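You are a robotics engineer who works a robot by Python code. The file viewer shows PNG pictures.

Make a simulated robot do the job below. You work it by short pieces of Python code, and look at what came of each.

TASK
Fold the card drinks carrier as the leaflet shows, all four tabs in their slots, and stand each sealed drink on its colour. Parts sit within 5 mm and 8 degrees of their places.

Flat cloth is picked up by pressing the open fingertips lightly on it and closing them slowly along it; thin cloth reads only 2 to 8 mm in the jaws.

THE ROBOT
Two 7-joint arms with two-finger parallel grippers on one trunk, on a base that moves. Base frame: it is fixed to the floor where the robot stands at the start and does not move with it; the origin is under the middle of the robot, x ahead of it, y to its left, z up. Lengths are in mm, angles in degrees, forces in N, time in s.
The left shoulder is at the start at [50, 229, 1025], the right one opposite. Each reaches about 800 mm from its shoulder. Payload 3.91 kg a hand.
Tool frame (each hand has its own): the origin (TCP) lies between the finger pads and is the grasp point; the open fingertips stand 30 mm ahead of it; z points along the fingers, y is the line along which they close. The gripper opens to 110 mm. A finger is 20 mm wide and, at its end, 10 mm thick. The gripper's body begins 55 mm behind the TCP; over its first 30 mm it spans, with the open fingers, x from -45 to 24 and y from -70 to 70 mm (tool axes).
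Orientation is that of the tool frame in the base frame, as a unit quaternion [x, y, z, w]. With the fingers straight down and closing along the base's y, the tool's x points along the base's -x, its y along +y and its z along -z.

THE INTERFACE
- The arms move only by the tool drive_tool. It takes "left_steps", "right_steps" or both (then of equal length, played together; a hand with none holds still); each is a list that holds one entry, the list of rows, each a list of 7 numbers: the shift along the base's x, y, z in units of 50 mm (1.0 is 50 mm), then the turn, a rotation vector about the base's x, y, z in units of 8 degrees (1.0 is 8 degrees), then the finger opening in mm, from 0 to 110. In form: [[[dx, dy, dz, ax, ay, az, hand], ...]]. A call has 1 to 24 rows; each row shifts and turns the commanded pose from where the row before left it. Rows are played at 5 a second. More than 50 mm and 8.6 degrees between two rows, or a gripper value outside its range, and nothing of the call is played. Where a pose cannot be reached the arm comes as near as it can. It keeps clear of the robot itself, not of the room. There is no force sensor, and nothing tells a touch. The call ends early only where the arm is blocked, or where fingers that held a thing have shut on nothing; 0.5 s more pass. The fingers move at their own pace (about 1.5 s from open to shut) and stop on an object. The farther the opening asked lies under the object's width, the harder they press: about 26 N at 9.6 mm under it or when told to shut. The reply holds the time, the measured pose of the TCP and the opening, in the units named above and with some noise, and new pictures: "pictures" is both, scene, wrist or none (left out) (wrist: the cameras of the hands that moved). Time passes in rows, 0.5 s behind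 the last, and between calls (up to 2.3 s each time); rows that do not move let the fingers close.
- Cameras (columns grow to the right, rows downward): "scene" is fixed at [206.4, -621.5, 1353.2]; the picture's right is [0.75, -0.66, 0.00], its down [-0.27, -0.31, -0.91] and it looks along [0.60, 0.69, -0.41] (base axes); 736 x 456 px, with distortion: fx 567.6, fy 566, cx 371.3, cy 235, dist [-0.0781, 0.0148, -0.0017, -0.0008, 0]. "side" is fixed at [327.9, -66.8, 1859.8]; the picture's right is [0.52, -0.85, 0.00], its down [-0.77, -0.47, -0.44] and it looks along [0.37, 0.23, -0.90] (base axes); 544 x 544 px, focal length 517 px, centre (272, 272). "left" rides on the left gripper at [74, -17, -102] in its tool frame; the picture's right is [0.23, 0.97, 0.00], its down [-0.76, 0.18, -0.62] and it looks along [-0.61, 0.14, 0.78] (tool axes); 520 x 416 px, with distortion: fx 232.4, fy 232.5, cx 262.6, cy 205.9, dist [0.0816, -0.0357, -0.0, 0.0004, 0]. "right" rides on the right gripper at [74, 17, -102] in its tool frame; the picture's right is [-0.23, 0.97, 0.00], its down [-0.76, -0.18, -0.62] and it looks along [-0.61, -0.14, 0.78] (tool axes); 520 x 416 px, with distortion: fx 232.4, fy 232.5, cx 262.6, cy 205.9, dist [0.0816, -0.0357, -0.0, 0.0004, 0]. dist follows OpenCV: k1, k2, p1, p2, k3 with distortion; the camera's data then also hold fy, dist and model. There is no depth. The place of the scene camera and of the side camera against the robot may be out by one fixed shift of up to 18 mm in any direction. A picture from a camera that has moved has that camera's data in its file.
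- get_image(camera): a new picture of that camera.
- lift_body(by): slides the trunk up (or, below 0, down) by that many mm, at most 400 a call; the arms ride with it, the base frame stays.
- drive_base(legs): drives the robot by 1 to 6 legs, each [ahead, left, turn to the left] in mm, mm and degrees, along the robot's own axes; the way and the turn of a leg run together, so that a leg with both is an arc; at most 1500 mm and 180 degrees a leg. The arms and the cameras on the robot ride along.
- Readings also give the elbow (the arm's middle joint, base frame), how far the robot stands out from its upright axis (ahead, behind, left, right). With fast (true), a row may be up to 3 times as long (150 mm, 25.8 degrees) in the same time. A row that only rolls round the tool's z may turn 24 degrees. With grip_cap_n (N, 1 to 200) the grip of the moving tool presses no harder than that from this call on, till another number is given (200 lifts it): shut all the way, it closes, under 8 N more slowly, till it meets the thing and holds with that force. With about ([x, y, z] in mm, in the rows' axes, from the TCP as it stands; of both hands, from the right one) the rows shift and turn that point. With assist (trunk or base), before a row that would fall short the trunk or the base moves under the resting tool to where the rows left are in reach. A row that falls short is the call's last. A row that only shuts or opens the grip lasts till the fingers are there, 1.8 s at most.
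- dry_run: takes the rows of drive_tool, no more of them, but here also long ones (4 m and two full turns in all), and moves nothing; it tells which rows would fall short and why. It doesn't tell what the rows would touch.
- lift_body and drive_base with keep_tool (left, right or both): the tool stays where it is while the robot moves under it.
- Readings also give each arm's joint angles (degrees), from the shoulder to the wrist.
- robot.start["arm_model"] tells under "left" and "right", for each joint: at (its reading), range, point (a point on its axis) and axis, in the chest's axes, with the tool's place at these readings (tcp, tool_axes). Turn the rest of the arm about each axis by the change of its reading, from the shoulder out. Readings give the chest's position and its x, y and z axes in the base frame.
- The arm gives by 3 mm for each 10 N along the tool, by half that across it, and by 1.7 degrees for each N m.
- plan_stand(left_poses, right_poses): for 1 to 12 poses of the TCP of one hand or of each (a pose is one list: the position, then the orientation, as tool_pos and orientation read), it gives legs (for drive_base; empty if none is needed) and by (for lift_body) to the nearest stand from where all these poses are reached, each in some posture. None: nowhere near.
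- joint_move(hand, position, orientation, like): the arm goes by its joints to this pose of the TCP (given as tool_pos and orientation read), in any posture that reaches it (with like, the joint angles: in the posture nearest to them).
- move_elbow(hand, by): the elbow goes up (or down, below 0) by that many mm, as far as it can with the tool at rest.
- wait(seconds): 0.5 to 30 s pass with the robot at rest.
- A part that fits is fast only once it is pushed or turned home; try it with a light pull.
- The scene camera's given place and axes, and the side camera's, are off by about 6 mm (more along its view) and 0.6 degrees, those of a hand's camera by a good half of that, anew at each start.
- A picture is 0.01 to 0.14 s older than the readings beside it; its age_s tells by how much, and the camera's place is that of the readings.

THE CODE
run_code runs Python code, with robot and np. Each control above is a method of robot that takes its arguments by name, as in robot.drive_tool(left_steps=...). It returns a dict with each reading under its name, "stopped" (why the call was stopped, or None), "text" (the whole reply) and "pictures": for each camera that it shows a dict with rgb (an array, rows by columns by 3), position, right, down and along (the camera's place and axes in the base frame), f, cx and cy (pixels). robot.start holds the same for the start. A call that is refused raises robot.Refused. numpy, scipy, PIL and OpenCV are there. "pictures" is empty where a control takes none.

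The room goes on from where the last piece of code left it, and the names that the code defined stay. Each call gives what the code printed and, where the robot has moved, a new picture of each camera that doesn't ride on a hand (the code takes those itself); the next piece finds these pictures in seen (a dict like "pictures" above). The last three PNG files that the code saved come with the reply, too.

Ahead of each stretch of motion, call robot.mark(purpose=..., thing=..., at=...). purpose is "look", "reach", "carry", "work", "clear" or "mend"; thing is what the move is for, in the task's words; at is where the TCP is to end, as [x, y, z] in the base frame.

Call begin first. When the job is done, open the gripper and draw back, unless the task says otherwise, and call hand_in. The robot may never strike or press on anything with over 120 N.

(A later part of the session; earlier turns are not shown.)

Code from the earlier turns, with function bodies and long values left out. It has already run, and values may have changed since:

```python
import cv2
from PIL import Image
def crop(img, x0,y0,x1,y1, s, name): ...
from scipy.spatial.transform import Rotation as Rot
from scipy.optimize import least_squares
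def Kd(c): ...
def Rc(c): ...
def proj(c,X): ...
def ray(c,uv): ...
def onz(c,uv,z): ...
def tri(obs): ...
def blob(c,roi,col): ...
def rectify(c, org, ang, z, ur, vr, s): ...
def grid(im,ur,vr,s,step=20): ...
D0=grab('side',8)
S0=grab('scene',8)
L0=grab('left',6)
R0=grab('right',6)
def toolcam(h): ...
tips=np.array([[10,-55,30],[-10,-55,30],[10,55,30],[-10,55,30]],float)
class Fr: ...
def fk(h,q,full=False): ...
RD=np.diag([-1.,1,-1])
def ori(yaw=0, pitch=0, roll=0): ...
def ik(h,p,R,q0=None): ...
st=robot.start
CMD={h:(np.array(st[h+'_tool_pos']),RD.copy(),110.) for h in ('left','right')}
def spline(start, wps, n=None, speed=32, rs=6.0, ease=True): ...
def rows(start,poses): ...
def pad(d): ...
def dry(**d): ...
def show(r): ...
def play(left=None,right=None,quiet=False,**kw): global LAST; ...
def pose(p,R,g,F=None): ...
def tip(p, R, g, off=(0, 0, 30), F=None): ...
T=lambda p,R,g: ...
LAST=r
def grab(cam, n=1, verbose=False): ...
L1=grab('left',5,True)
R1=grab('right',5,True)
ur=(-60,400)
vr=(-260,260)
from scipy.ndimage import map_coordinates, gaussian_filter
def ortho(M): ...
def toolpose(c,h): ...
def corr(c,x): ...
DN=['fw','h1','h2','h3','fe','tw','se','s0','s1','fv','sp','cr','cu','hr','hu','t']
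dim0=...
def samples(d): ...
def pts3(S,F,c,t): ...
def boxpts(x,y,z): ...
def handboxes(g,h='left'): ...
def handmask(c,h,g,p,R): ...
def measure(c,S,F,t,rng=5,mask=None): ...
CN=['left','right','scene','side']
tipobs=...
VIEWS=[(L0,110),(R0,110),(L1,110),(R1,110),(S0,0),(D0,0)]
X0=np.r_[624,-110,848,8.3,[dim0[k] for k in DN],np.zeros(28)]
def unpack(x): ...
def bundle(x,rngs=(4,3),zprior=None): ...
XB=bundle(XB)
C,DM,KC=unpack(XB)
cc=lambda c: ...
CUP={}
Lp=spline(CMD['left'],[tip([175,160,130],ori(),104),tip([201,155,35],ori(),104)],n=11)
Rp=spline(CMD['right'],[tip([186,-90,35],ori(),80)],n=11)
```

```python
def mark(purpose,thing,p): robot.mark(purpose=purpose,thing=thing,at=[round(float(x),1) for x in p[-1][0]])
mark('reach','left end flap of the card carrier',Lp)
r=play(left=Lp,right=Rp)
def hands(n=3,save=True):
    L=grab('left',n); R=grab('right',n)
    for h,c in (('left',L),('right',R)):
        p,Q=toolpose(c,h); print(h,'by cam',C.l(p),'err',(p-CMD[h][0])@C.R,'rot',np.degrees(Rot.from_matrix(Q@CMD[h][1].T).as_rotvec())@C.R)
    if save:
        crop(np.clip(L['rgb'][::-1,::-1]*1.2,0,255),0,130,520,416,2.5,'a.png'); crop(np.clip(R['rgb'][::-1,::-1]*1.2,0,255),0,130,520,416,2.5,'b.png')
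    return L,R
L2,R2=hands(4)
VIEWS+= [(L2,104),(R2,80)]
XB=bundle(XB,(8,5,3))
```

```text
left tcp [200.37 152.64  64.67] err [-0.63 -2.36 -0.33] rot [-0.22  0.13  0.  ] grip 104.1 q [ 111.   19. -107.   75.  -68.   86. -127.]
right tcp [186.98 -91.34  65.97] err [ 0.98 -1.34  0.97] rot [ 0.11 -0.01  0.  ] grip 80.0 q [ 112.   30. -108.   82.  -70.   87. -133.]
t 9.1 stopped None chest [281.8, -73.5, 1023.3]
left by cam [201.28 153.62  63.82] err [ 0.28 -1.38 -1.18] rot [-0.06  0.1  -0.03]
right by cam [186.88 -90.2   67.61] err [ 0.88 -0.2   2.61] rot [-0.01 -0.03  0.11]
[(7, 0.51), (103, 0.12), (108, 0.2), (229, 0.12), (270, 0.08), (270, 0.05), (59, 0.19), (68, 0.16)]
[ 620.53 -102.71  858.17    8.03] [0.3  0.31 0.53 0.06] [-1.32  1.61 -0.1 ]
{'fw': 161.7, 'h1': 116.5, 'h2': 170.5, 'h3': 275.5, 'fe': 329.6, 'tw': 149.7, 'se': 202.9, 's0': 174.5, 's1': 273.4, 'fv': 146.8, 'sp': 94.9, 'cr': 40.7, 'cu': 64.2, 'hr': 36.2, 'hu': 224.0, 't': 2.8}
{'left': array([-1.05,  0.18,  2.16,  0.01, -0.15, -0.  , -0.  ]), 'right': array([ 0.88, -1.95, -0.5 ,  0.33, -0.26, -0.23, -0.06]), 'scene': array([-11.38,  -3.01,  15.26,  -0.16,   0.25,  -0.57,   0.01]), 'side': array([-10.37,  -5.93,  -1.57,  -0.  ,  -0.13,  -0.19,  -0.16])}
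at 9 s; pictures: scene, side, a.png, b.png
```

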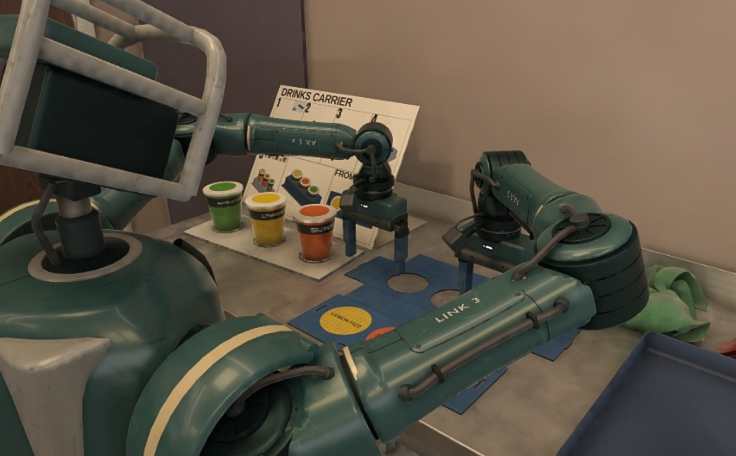

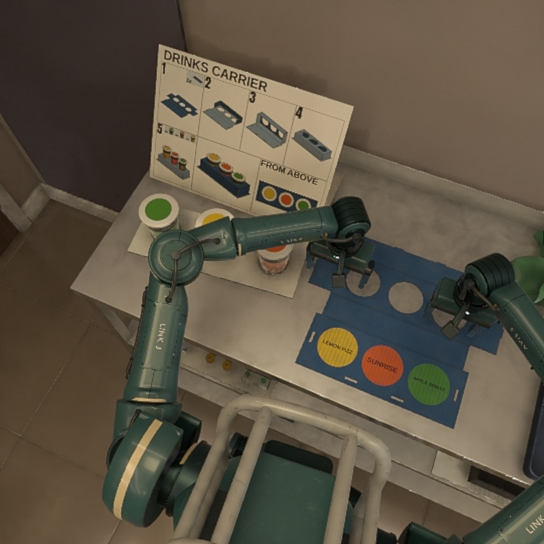

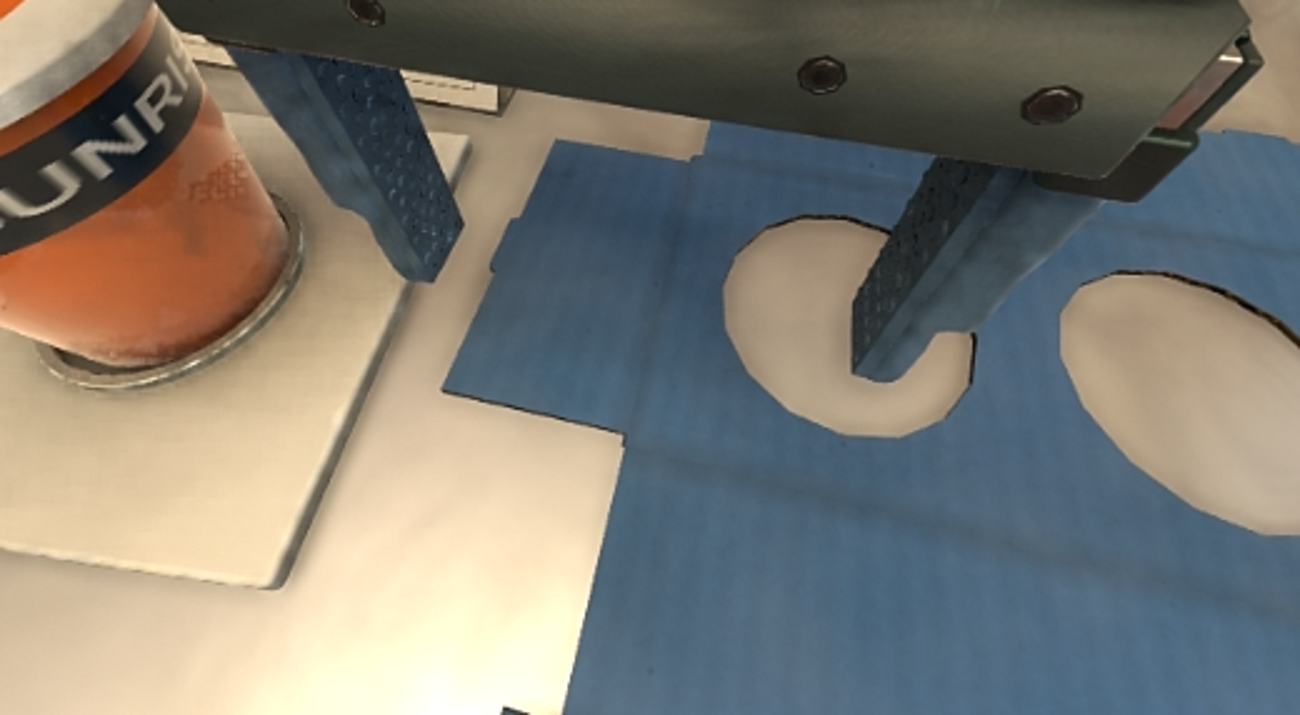

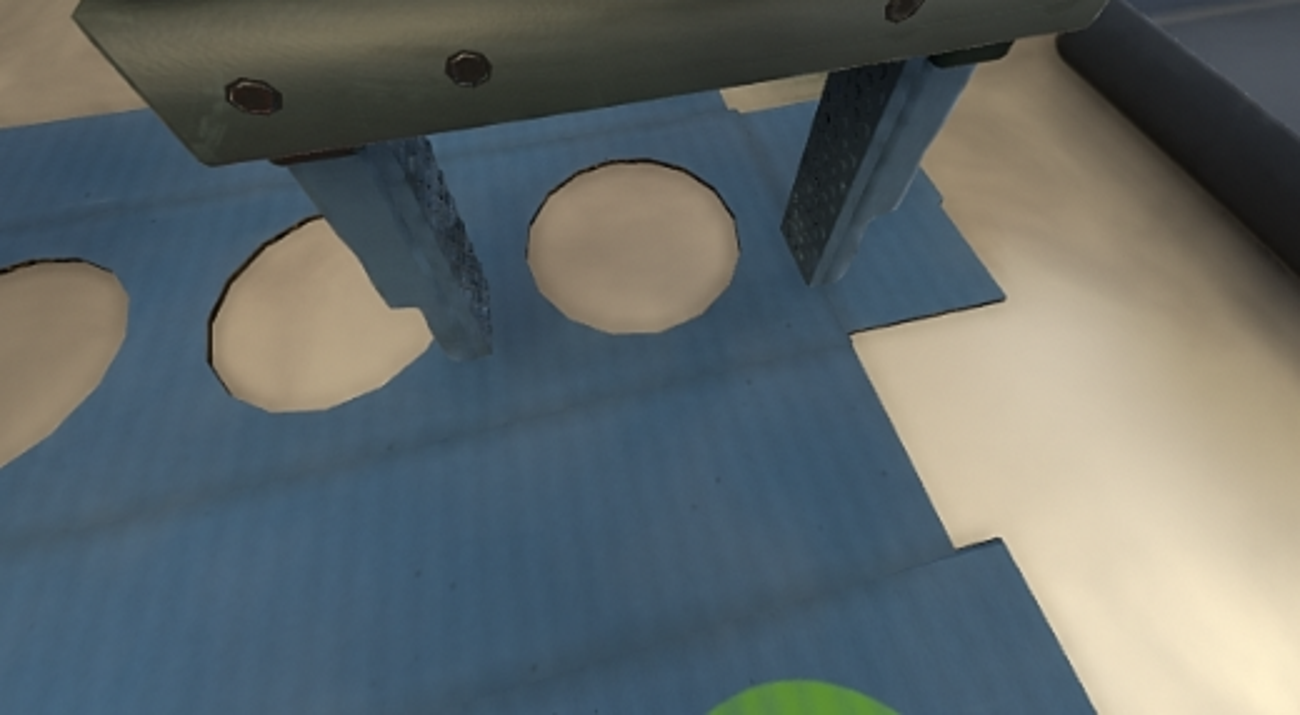

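```python
def camat(c,h,p,R):
    t=toolcam(h); c=dict(c); m=np.array([73.8,-17.2*(1 if h=='left' else -1),-102.2]); c['position']=p+R@m; c['right'],c['down'],c['along']=Rc(t)@R.T; c['tp']=(p,R); return c
def toolpose(c,h):
    t=toolcam(h); R=ortho(Rc(c).T@Rc(t)); m=np.array([73.8,-17.2*(1 if h=='left' else -1),-102.2]); return c['position']-R@m,R
def shifted(c,x):
    h=c['name']; p,R=toolpose(c,h); return camat(c,h,p+x[:3],Rot.from_rotvec(np.radians(x[3:6])).as_matrix()@R)
def bundle2(x,VIEWS,links=(),rngs=(4,3),zprior=None):
    hv=[i for i,(c,g) in enumerate(VIEWS) if c['name'] in CN[:2]]
    x=np.r_[x,np.zeros(48+6*len(hv)-len(x))]
    def cams(x):
        F,d,K=unpack(x); out=[]
        for i,(c,g) in enumerate(VIEWS):
            if i in hv: j=hv.index(i); c=shifted(c,x[48+6*j:54+6*j])
            out.append(corr(c,K[c['name']]))
        return out
    for rng in rngs:
        F,d,K=unpack(x); S=samples(d); obs=[]
        for c,(c0,g) in zip(cams(x),VIEWS):
            obs.append(measure(c,S,F,d['t'],rng,handmask(c,c['name'],g,*c['tp']) if c['name'] in CN[:2] else None))
        def res(x,parts=False):
            F,d,K=unpack(x); S=samples(d); r=[]; cs=cams(x)
            for c,o in zip(cs,obs):
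                s=S[o[:,0].astype(int)]; X,N=pts3(s,F,c,d['t'])
                r.append((np.sum((proj(c,X)-o[:,1:3])*o[:,3:5],1)+K[c['name']][6]*np.where(s[:,4]==0,1,np.where(s[:,4]==3,0,-1)))/.3)
            if parts: return r
            r.append(x[5:8]); r.append((x[48:].reshape(-1,6)/[1.2,1.2,1,.12,.12,.12]).ravel())
            for i,j,dp in links: r.append((cs[j]['tp'][0]-cs[i]['tp'][0]-dp)/.6)
            for h,c in (('left',L0),('right',R0)):
                p,R=toolpose(c,h); r.append((proj(corr(c,K[h]),tips@R.T+p)-tipobs[h]).ravel()/.6)
            for k in CN: r.append(K[k]/(np.array([2,2,3,.3,.3,.3,.3]) if k in CN[:2] else np.array([12,12,14,.6,.6,.6,.3])))
            return np.concatenate(r)
        sol=least_squares(res,x,loss='cauchy',f_scale=2.5,x_scale='jac'); x=sol.x
    print([(len(r),round(float(np.median(abs(r))*.3),2)) for r in res(x,True)])
    sg=np.sqrt(np.diag(np.linalg.inv(sol.jac.T@sol.jac))); F,d,K=unpack(x); print(x[:4],sg[:4]); print({k:round(float(v),1) for k,v in d.items()}); print(K); print(x[48:].reshape(-1,6)); return x,cams(x)
links=[(2,6,CMD['left'][0]-toolpose(L1,'left')[0]),(3,7,CMD['right'][0]-toolpose(R1,'right')[0])]
XB2,cs=bundle2(XB,VIEWS,links)
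C,DM,KC=unpack(XB2)
def byfk(r,h):
    p,R=fk(h,r[h+'_joint angles']); A=np.array(r['chest axes']).T; return A@p+r['chest position'],A@R
for h,i in (('left',6),('right',7)):
    print(h,'vis',C.l(cs[i]['tp'][0]),np.degrees(Rot.from_matrix(C.R.T@cs[i]['tp'][1]@RD.T).as_rotvec()),'cmd',C.l(CMD[h][0]),'read',C.l(LAST[h+'_tool_pos']),'fk',C.l(byfk(LAST,h)[0]))
ur=(100,345); vr=(20,250)
Image.fromarray(grid(np.clip(rectify(cs[6],C.o,C.ang,C.o[2]+DM['t'],ur,vr,5)*1.3,0,255),ur,vr,5,10)).save('a.png')
```

```text
[(6, 0.08), (102, 0.06), (107, 0.11), (231, 0.06), (270, 0.07), (270, 0.08), (58, 0.1), (68, 0.13)]
[ 620.53 -103.68  857.25    8.23] [0.64 0.63 0.8  0.1 ]
{'fw': 162.1, 'h1': 116.5, 'h2': 170.5, 'h3': 275.5, 'fe': 329.7, 'tw': 150.0, 'se': 203.3, 's0': 174.7, 's1': 273.7, 'fv': 147.1, 'sp': 95.0, 'cr': 40.7, 'cu': 64.2, 'hr': 36.2, 'hu': 224.1, 't': 3.0}
{'left': array([-1.48,  0.69,  2.49, -0.14, -0.34,  0.02, -0.07]), 'right': array([ 1.01, -0.56, -0.51, -0.02, -0.22,  0.06, -0.06]), 'scene': array([-7.68, -2.71, 13.49, -0.13,  0.48, -0.52, -0.03]), 'side': array([-8.75, -7.96, -3.  ,  0.16, -0.02, -0.03, -0.18])}
[[ 0.28  0.36 -0.15  0.04  0.    0.03]
 [-0.3   0.62  0.91 -0.04 -0.02  0.06]
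 [-0.4  -1.14 -0.8  -0.09 -0.04  0.04]
 [ 0.94  0.22  0.72  0.03 -0.09 -0.01]
 [-0.83 -0.37  0.17  0.05  0.1   0.  ]
 [ 0.32 -0.02 -0.9   0.04  0.12 -0.06]]
left vis [200.53 152.49  62.57] [ 0.01  0.19 -0.35] cmd [200.93 154.22  63.38] read [200.28 151.86  63.05] fk [200.89 152.01  61.64]
right vis [185.92 -90.86  65.29] [ 0.04  0.09 -0.28] cmd [184.53 -90.69  63.38] read [185.5  -92.03  64.35] fk [186.83 -91.96  64.82]
at 9 s; pictures: a.png
```

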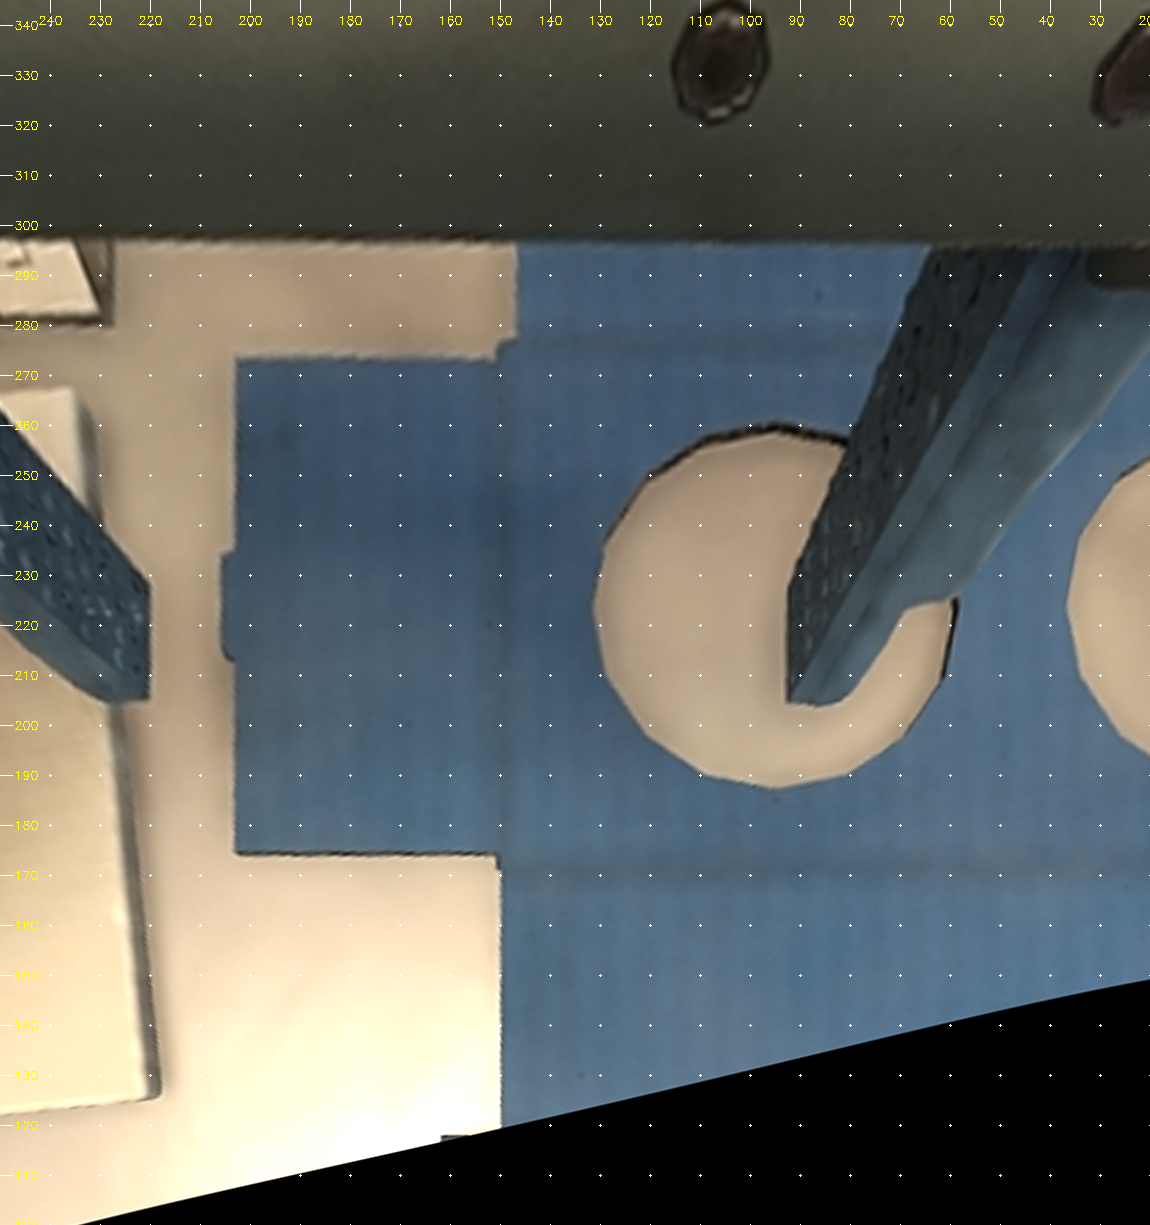

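```python
for h,i in (('left',6),('right',7)): CMD[h]=cs[i]['tp']+(CMD[h][2],)
RL=ori(roll=-2.5)
padL=lambda v,w,u=200: tip([u,v,w],RL,104,off=(0,52,30))
Lp=spline(CMD['left'],[padL(207,8),padL(207,-0.3)],n=5)
Rp=spline(CMD['right'],[tip([186,-90,8],ori(),80),tip([186,-90,-2],ori(),80)],n=5)
mark('reach','left end flap of the card carrier',Lp)
r=play(left=Lp,right=Rp)
L3,R3=hands(3)
def locate(c,g,F=None,S=None,rngs=(7,4,3),verbose=True):
    # refine a hand picture's tool pose against the card
    F=F or C; S=samples(DM) if S is None else S; x=np.zeros(6); h=c['name']; f=lambda x: corr(shifted(c,x),KC[h])
    for rng in rngs:
        k=f(x); o=measure(k,S,F,DM['t'],rng,handmask(k,h,g,*k['tp'])); s=S[o[:,0].astype(int)]
        def res(x):
            k=f(x); X,N=pts3(s,F,k,DM['t']); return np.r_[np.sum((proj(k,X)-o[:,1:3])*o[:,3:5],1)/.3,x/[3,3,3,.12,.12,.3]]
        sol=least_squares(res,x,loss='soft_l1' if rng>4 else 'cauchy',f_scale=2.5); x=sol.x
    k=f(x)
    if verbose: print(h,'vis',F.l(k['tp'][0]),np.degrees(Rot.from_matrix(F.R.T@k['tp'][1]@RD.T).as_rotvec()),'cmd',F.l(CMD[h][0]),'fk',F.l(byfk(LAST,h)[0]),len(o),round(float(np.median(abs(sol.fun))*.3),2))
    return k
kL=locate(L3,104); kR=locate(R3,80)
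```

```text
left tcp [199.95 155.85  35.95] err [-0.05 -0.51  4.01] rot [ 0.07 -0.17  0.03] grip 104.0 q [ 108.   21. -107.   78.  -70.   82. -126.]
right tcp [185.25 -90.28  36.65] err [-0.75 -0.28  8.65] rot [-0.03 -0.46 -0.21] grip 80.0 q [ 109.   31. -109.   84.  -73.   83. -131.]
t 10.4 stopped None chest [280.5, -72.9, 1023.0]
left by cam [198.71 156.39  34.75] err [-1.29  0.04  2.81] rot [ 0.19 -0.24 -0.  ]
right by cam [184.09 -91.71  36.19] err [-1.91 -1.71  8.19] rot [ 0.02 -0.34 -0.34]
left vis [199.59 156.71  35.57] [-2.27 -0.09  0.02] cmd [200.   156.36  31.94] fk [199.82 156.51  33.38] 41 0.09
right vis [184.45 -90.46  35.68] [ 0.03 -0.32 -0.29] cmd [186. -90.  28.] fk [185.08 -90.91  34.27] 52 0.12
at 10 s; pictures: scene, side, a.png, b.png
```

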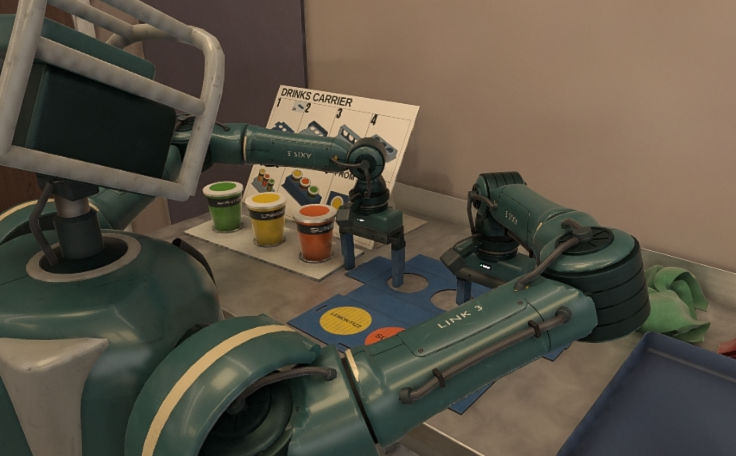

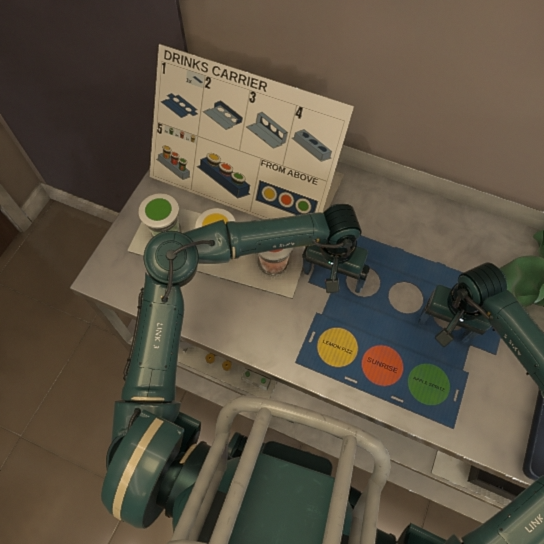

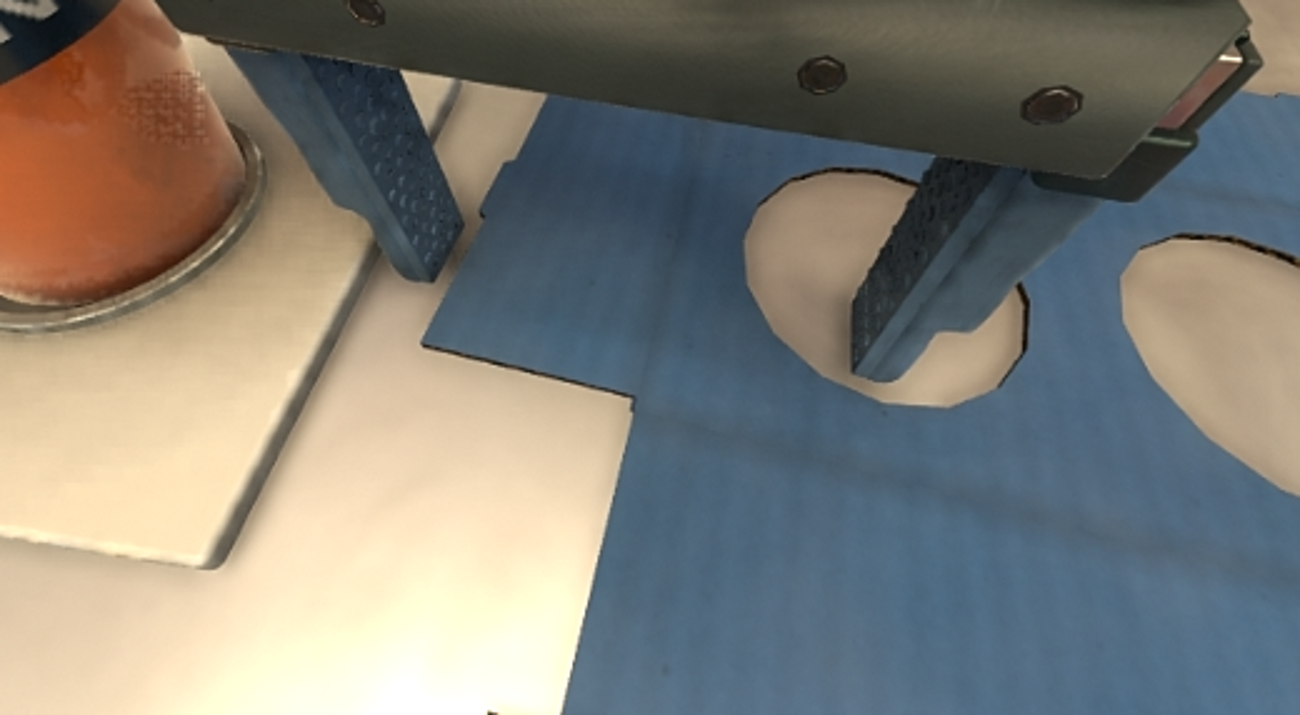

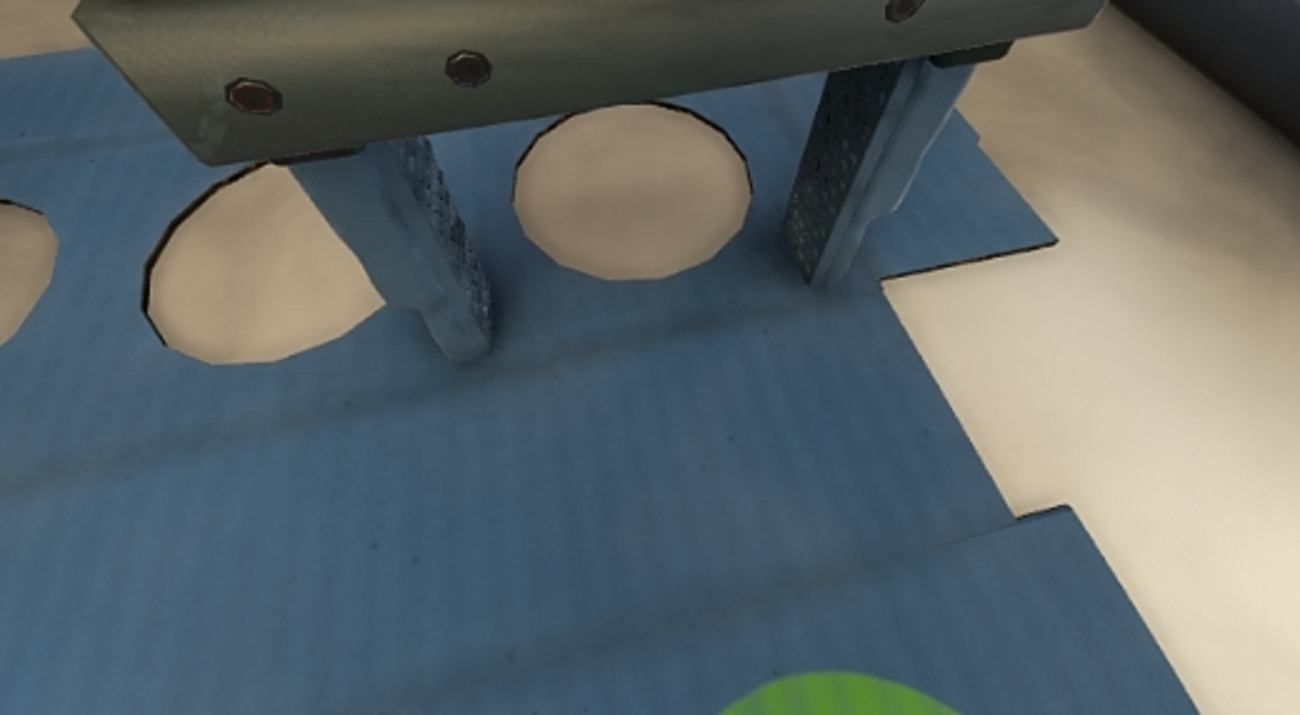

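```python
def bundle3(x,VIEWS,links=(),touch=(),rngs=(4,3)):
    hv=[i for i,(c,g) in enumerate(VIEWS) if c['name'] in CN[:2]]
    x=np.r_[x,np.zeros(48+6*len(hv)-len(x))]
    def cams(x):
        F,d,K=unpack(x); out=[]
        for i,(c,g) in enumerate(VIEWS):
            if i in hv: j=hv.index(i); c=shifted(c,x[48+6*j:54+6*j])
            out.append(corr(c,K[c['name']]))
        return out
    for rng in rngs:
        F,d,K=unpack(x); S=samples(d); obs=[]
        for c,(c0,g) in zip(cams(x),VIEWS):
            obs.append(measure(c,S,F,d['t'],rng,handmask(c,c['name'],g,*c['tp']) if c['name'] in CN[:2] else None))
        def res(x,parts=False):
            F,d,K=unpack(x); S=samples(d); r=[]; cs=cams(x)
            for c,o in zip(cs,obs):
                s=S[o[:,0].astype(int)]; X,N=pts3(s,F,c,d['t'])
                r.append((np.sum((proj(c,X)-o[:,1:3])*o[:,3:5],1)+K[c['name']][6]*np.where(s[:,4]==0,1,np.where(s[:,4]==3,0,-1)))/.3)
            if parts: return r
            r.append(x[5:8]); r.append((x[48:].reshape(-1,6)/[1.2,1.2,1,.12,.12,.12]).ravel())
            for i,j,dp in links: r.append((cs[j]['tp'][0]-cs[i]['tp'][0]-dp)/.8)
            for i,hh in touch: r+= [[(cs[i]['tp'][0][2]-x[2]-hh)/.8]]*6
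            for h,c in (('left',L0),('right',R0)):
                p,R=toolpose(c,h); r.append((proj(corr(c,K[h]),tips@R.T+p)-tipobs[h]).ravel()/.6)
            for k in CN: r.append(K[k]/(np.array([2,2,3,.3,.3,.3,.3]) if k in CN[:2] else np.array([12,12,14,.6,.6,.6,.3])))
            return np.concatenate(r)
        sol=least_squares(res,x,loss='cauchy',f_scale=2.5,x_scale='jac'); x=sol.x
    print([(len(r),round(float(np.median(abs(r))*.3),2)) for r in res(x,True)],sol.cost)
    F,d,K=unpack(x); print(x[:4]); print({k:round(float(v),1) for k,v in d.items()}); print(K); print(x[48:].reshape(-1,6))
    for h,c in (('left',L0),('right',R0)):
        p,R=toolpose(c,h); print((proj(corr(c,K[h]),tips@R.T+p)-tipobs[h]).ravel())
    return x,cams(x)
VIEWS+=[(L3,104),(R3,80)]
XB3,cs=bundle3(XB2,VIEWS,links,[(8,32.3),(9,33.0)])
F=unpack(XB3)[0]
for h,i in (('left',8),('right',9)): print(h,F.l(cs[i]['tp'][0]),F.l(CMD[h][0]),F.l(cs[i-2]['tp'][0]))
```

```text
[(7, 0.12), (102, 0.06), (107, 0.08), (230, 0.06), (270, 0.08), (270, 0.06), (60, 0.13), (68, 0.12), (41, 0.18), (52, 0.14)] 162.01448049728336
[ 619.78 -103.81  859.95    8.22]
{'fw': 161.5, 'h1': 116.5, 'h2': 170.5, 'h3': 275.5, 'fe': 328.7, 'tw': 149.5, 'se': 202.5, 's0': 174.1, 's1': 272.8, 'fv': 146.5, 'sp': 94.6, 'cr': 40.6, 'cu': 64.1, 'hr': 36.0, 'hu': 223.3, 't': 2.7}
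{'left': array([-1.35,  1.14,  0.7 , -0.11, -0.31,  0.03, -0.04]), 'right': array([ 0.92, -0.24, -1.97,  0.03, -0.24,  0.07, -0.04]), 'scene': array([-8.34, -3.61, 15.04, -0.16,  0.47, -0.51,  0.02]), 'side': array([-8.42, -7.07, -1.89,  0.13, -0.03, -0.04, -0.17])}
[[ 0.46  0.48 -0.12  0.04 -0.    0.04]
 [ 0.42  0.4   0.42 -0.05  0.    0.04]
 [-0.26 -1.99 -1.29 -0.07 -0.04  0.05]
 [ 0.6   0.16  0.27  0.01 -0.08 -0.04]
 [-1.22 -0.85  0.22  0.04  0.05  0.  ]
 [-0.31 -0.03 -0.47  0.05  0.07 -0.07]
 [ 0.55 -0.13  0.74 -0.03  0.03  0.  ]
 [-0.36  1.3  -0.01  0.03  0.    0.04]]
[ 1.11 -0.44  1.26 -0.01 -0.9  -0.6  -1.44  0.78]
[ 0.67 -1.06  1.21  0.84 -0.91 -0.2  -1.04 -0.38]
left [199.96 156.25  32.79] [200.72 156.42  29.24] [200.79 152.13  59.92]
right [184.7  -90.32  33.48] [186.78 -89.94  25.3 ] [186.07 -90.72  63.02]
at 10 s; pictures: none, as the robot has not moved
```

```python
C,DM,KC=unpack(XB3)
arc=lambda a,r=51: padL(148.8+r*np.cos(np.radians(a)),2+r*np.sin(np.radians(a)))
Lp=[padL(205,0.2),padL(199.6,0.2),padL(199.5,0.6)]+[arc(a) for a in (3,9,17,26,36,46,56,66,76,85,93,98)]
dry(left=Lp)
mark('work','left end flap of the card carrier',Lp)
r=play(left=Lp)
L4,R4=hands(3)
```

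```text
every row is in reach
left tcp [200.06  90.83  84.85] err [ 0.06 -0.23  0.11] rot [-0.15 -0.04  0.16] grip 104.1 q [ 110.   11. -103.   67.  -67.   88. -124.]
right tcp [186.03 -90.22  33.95] err [-0.75 -0.28  8.65] rot [ 0.09 -0.35 -0.21] grip 80.0 q [ 109.   31. -109.   84.  -73.   84. -131.]
t 14.3 stopped None chest [281.8, -73.4, 1024.0]
left by cam [199.64  91.21  84.82] err [-0.36  0.15  0.08] rot [-0.15 -0.04  0.02]
right by cam [184.94 -91.71  33.5 ] err [-1.84 -1.77  8.2 ] rot [ 0.02 -0.27 -0.36]
at 14 s; pictures: scene, side, a.png, b.png
```

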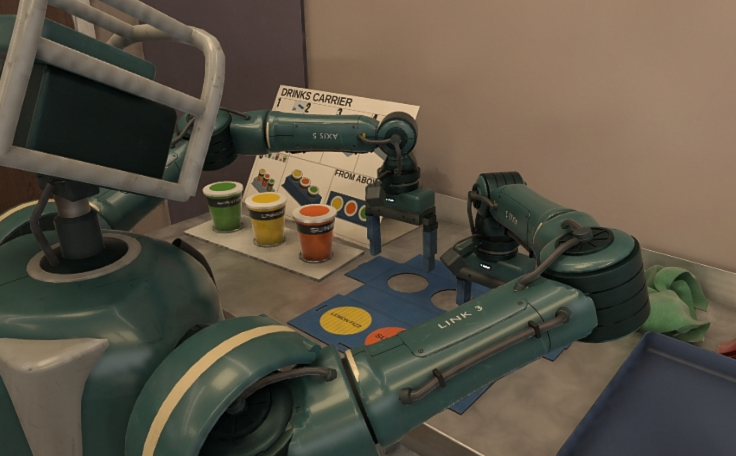

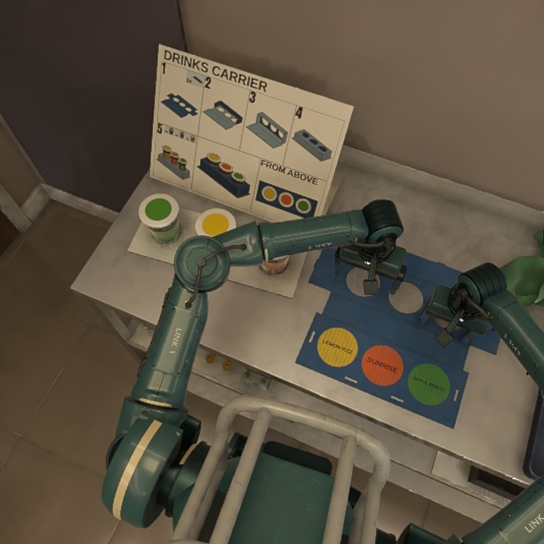

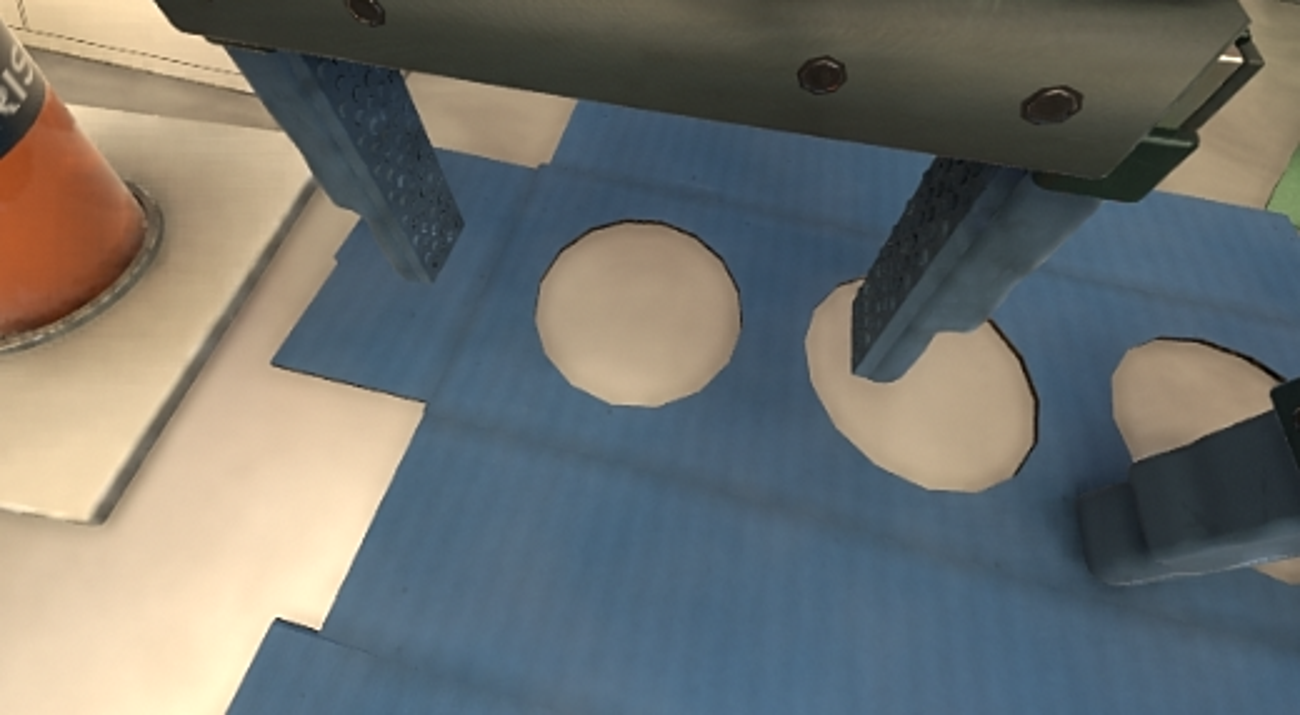

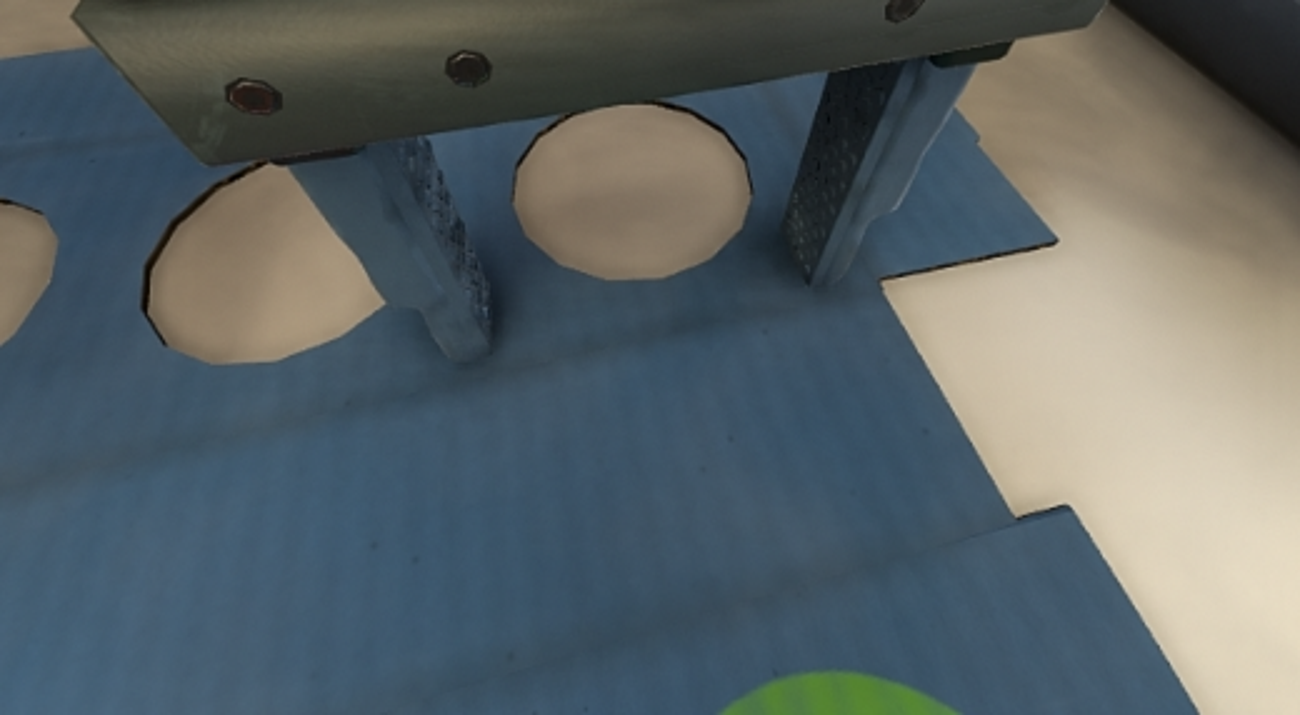

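```python
kL=locate(L4,104); kR=locate(R4,80)
ur=(100,345); vr=(20,250)
Image.fromarray(grid(np.clip(rectify(kL,C.o,C.ang,C.o[2]+DM['t'],ur,vr,5)*1.3,0,255),ur,vr,5,10)).save('a.png')
S4=grab('scene',6); D4=grab('side',6)
def big(im,x0,y0,x1,y1,s,g=1.3): return cv2.resize(np.clip(im[y0:y1,x0:x1]*g,0,255).astype(np.uint8),None,fx=s,fy=s,interpolation=cv2.INTER_CUBIC)
Image.fromarray(np.hstack([big(S0['rgb'],280,245,400,335,6),big(S4['rgb'],280,245,400,335,6)])).save('b.png')
Image.fromarray(np.hstack([big(L4['rgb'][::-1,::-1],410,280,520,390,6,2.2),big(L3['rgb'][::-1,::-1],115,170,225,280,6,1.6)])).save('c.png')
def shift(a,b,box):
    x0,y0,x1,y1=box; W=np.eye(2,3,dtype=np.float32)
    return cv2.findTransformECC(a['rgb'][y0:y1,x0:x1,0].astype(np.float32),b['rgb'][y0:y1,x0:x1,0].astype(np.float32),W,cv2.MOTION_TRANSLATION)[1][:,2]
print('flap corner',shift(S0,S4,(336,264,362,284)),'floor corner',shift(S0,S4,(280,310,312,335)),'right cam',shift(R3,R4,(220,160,310,260)))
```

```text
left vis [199.13  91.72  84.59] [-2.55 -0.02  0.01] cmd [200.    91.06  84.74] fk [201.18  90.74  84.56] 76 0.1
right vis [184.73 -90.32  33.49] [ 0.05 -0.27 -0.28] cmd [186.78 -89.94  25.3 ] fk [187.03 -91.8   33.22] 52 0.11
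flap corner [ 0.01 -0.31] floor corner [ 0.73 -1.17] right cam [-0.1   0.07]
at 14 s; pictures: a.png, b.png, c.png
```

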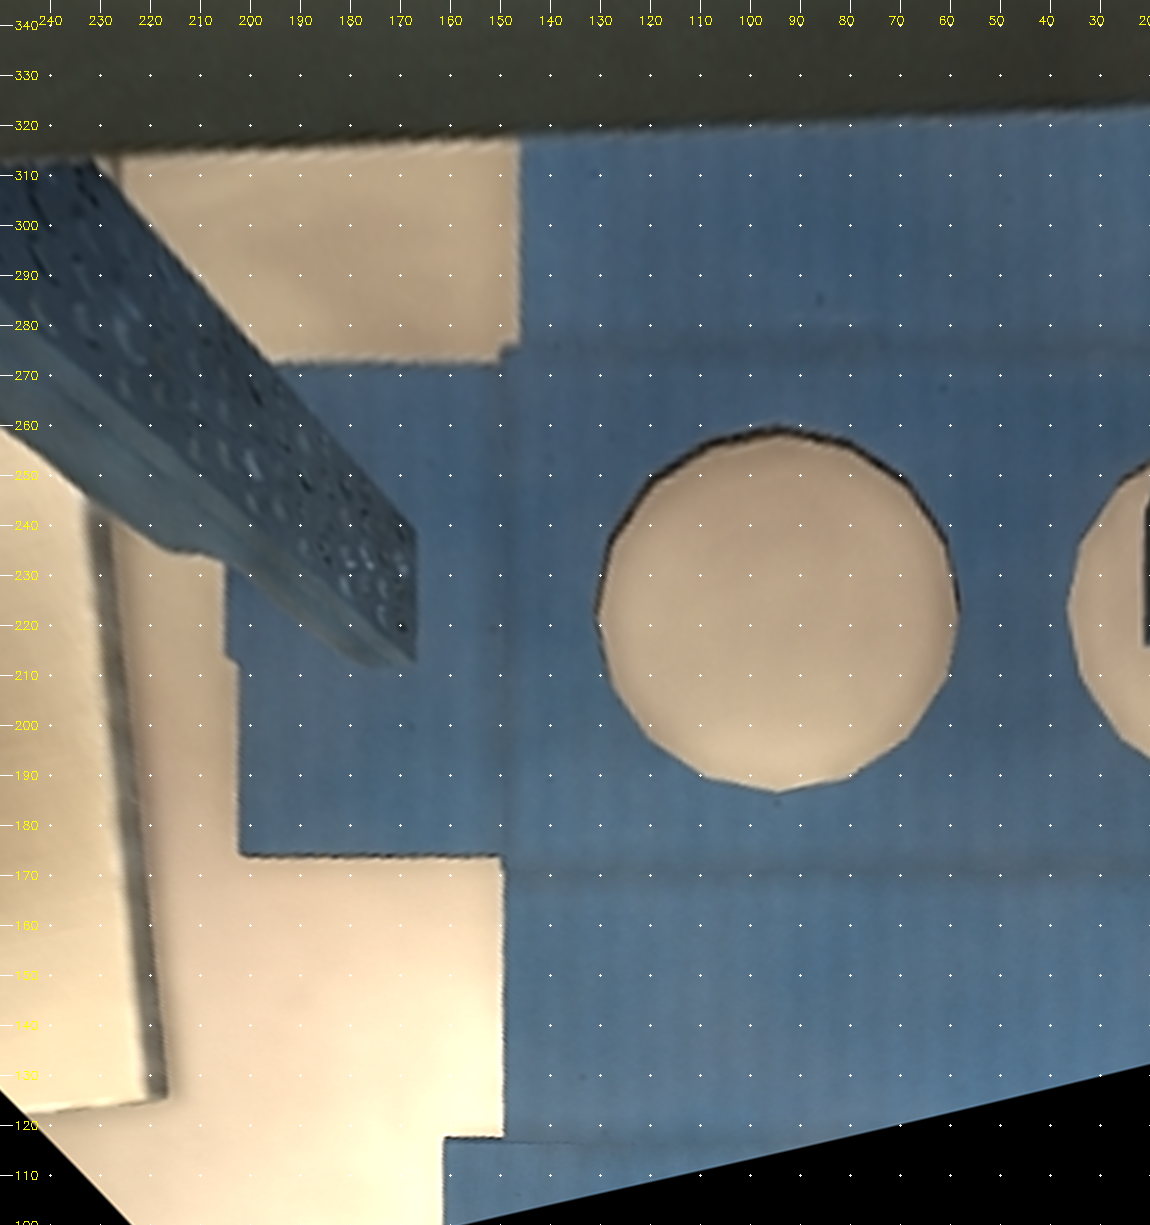

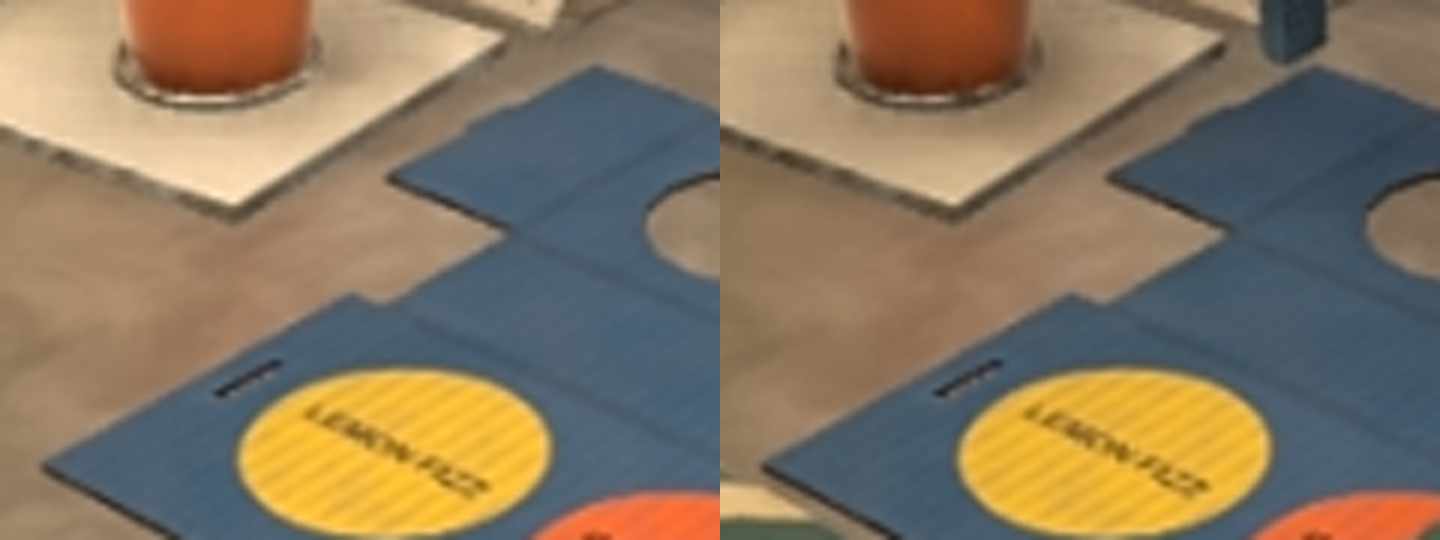

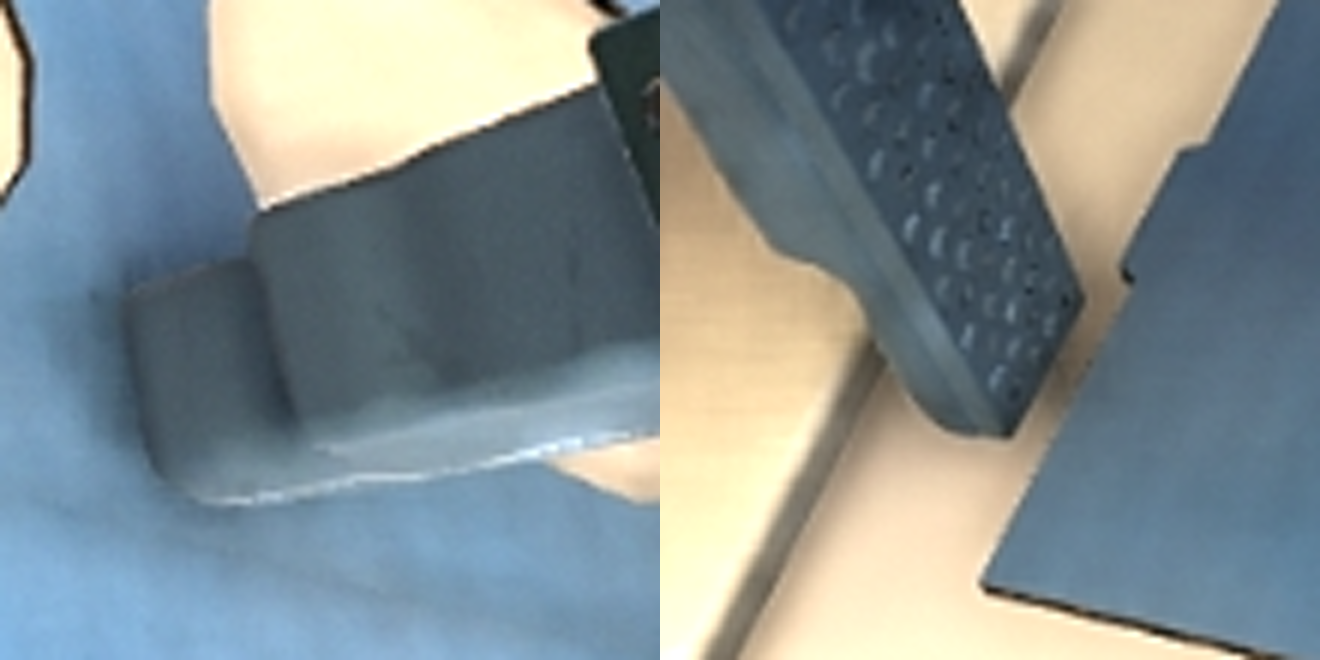

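```python
RL=ori(roll=-0.7)
padL=lambda v,w,u=201: tip([u,v,w],RL,104,off=(0,52,30))
Lp=spline(CMD['left'],[padL(202,22),padL(207,-0.5)],n=6)+[padL(205,-1),padL(200,-1),padL(196.5,-1)]
mark('mend','left end flap of the card carrier',Lp)
r=play(left=Lp)
L5,R5=hands(3)
kL=locate(L5,104); kR=locate(R5,80); print(shift(R4,R5,(220,160,310,260)))
Image.fromarray(np.hstack([big(L5['rgb'][::-1,::-1],300,220,410,330,6,1.6),big(L5['rgb'][::-1,::-1],115,170,225,280,6,1.6)])).save('b.png')
```

```text
left tcp [201.71 148.39  30.05] err [0.71 3.52 0.42] rot [ 0.69 -0.11  0.27] grip 105.7 q [ 107.   19. -107.   76.  -71.   83. -125.]
right tcp [186.03 -90.22  33.95] err [-0.75 -0.28  8.65] rot [-0.02 -0.34 -0.32] grip 80.0 q [ 109.   31. -109.   84.  -73.   83. -131.]
t 16.5 stopped None chest [280.5, -72.8, 1025.6]
left by cam [200.53 149.76  29.59] err [-0.47  4.89 -0.04] rot [0.69 0.05 0.12]
right by cam [184.88 -91.71  33.53] err [-1.9  -1.77  8.23] rot [ 0.01 -0.29 -0.36]
left vis [200.26 149.35  30.52] [0.08 0.03 0.17] cmd [201.   144.87  29.63] fk [201.4  149.1   30.74] 34 0.1
right vis [184.71 -90.31  33.5 ] [ 0.04 -0.27 -0.28] cmd [186.78 -89.94  25.3 ] fk [185.99 -91.6   33.45] 52 0.11
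[ 0.07 -0.  ]
at 17 s; pictures: scene, side, a.png, b.png
```

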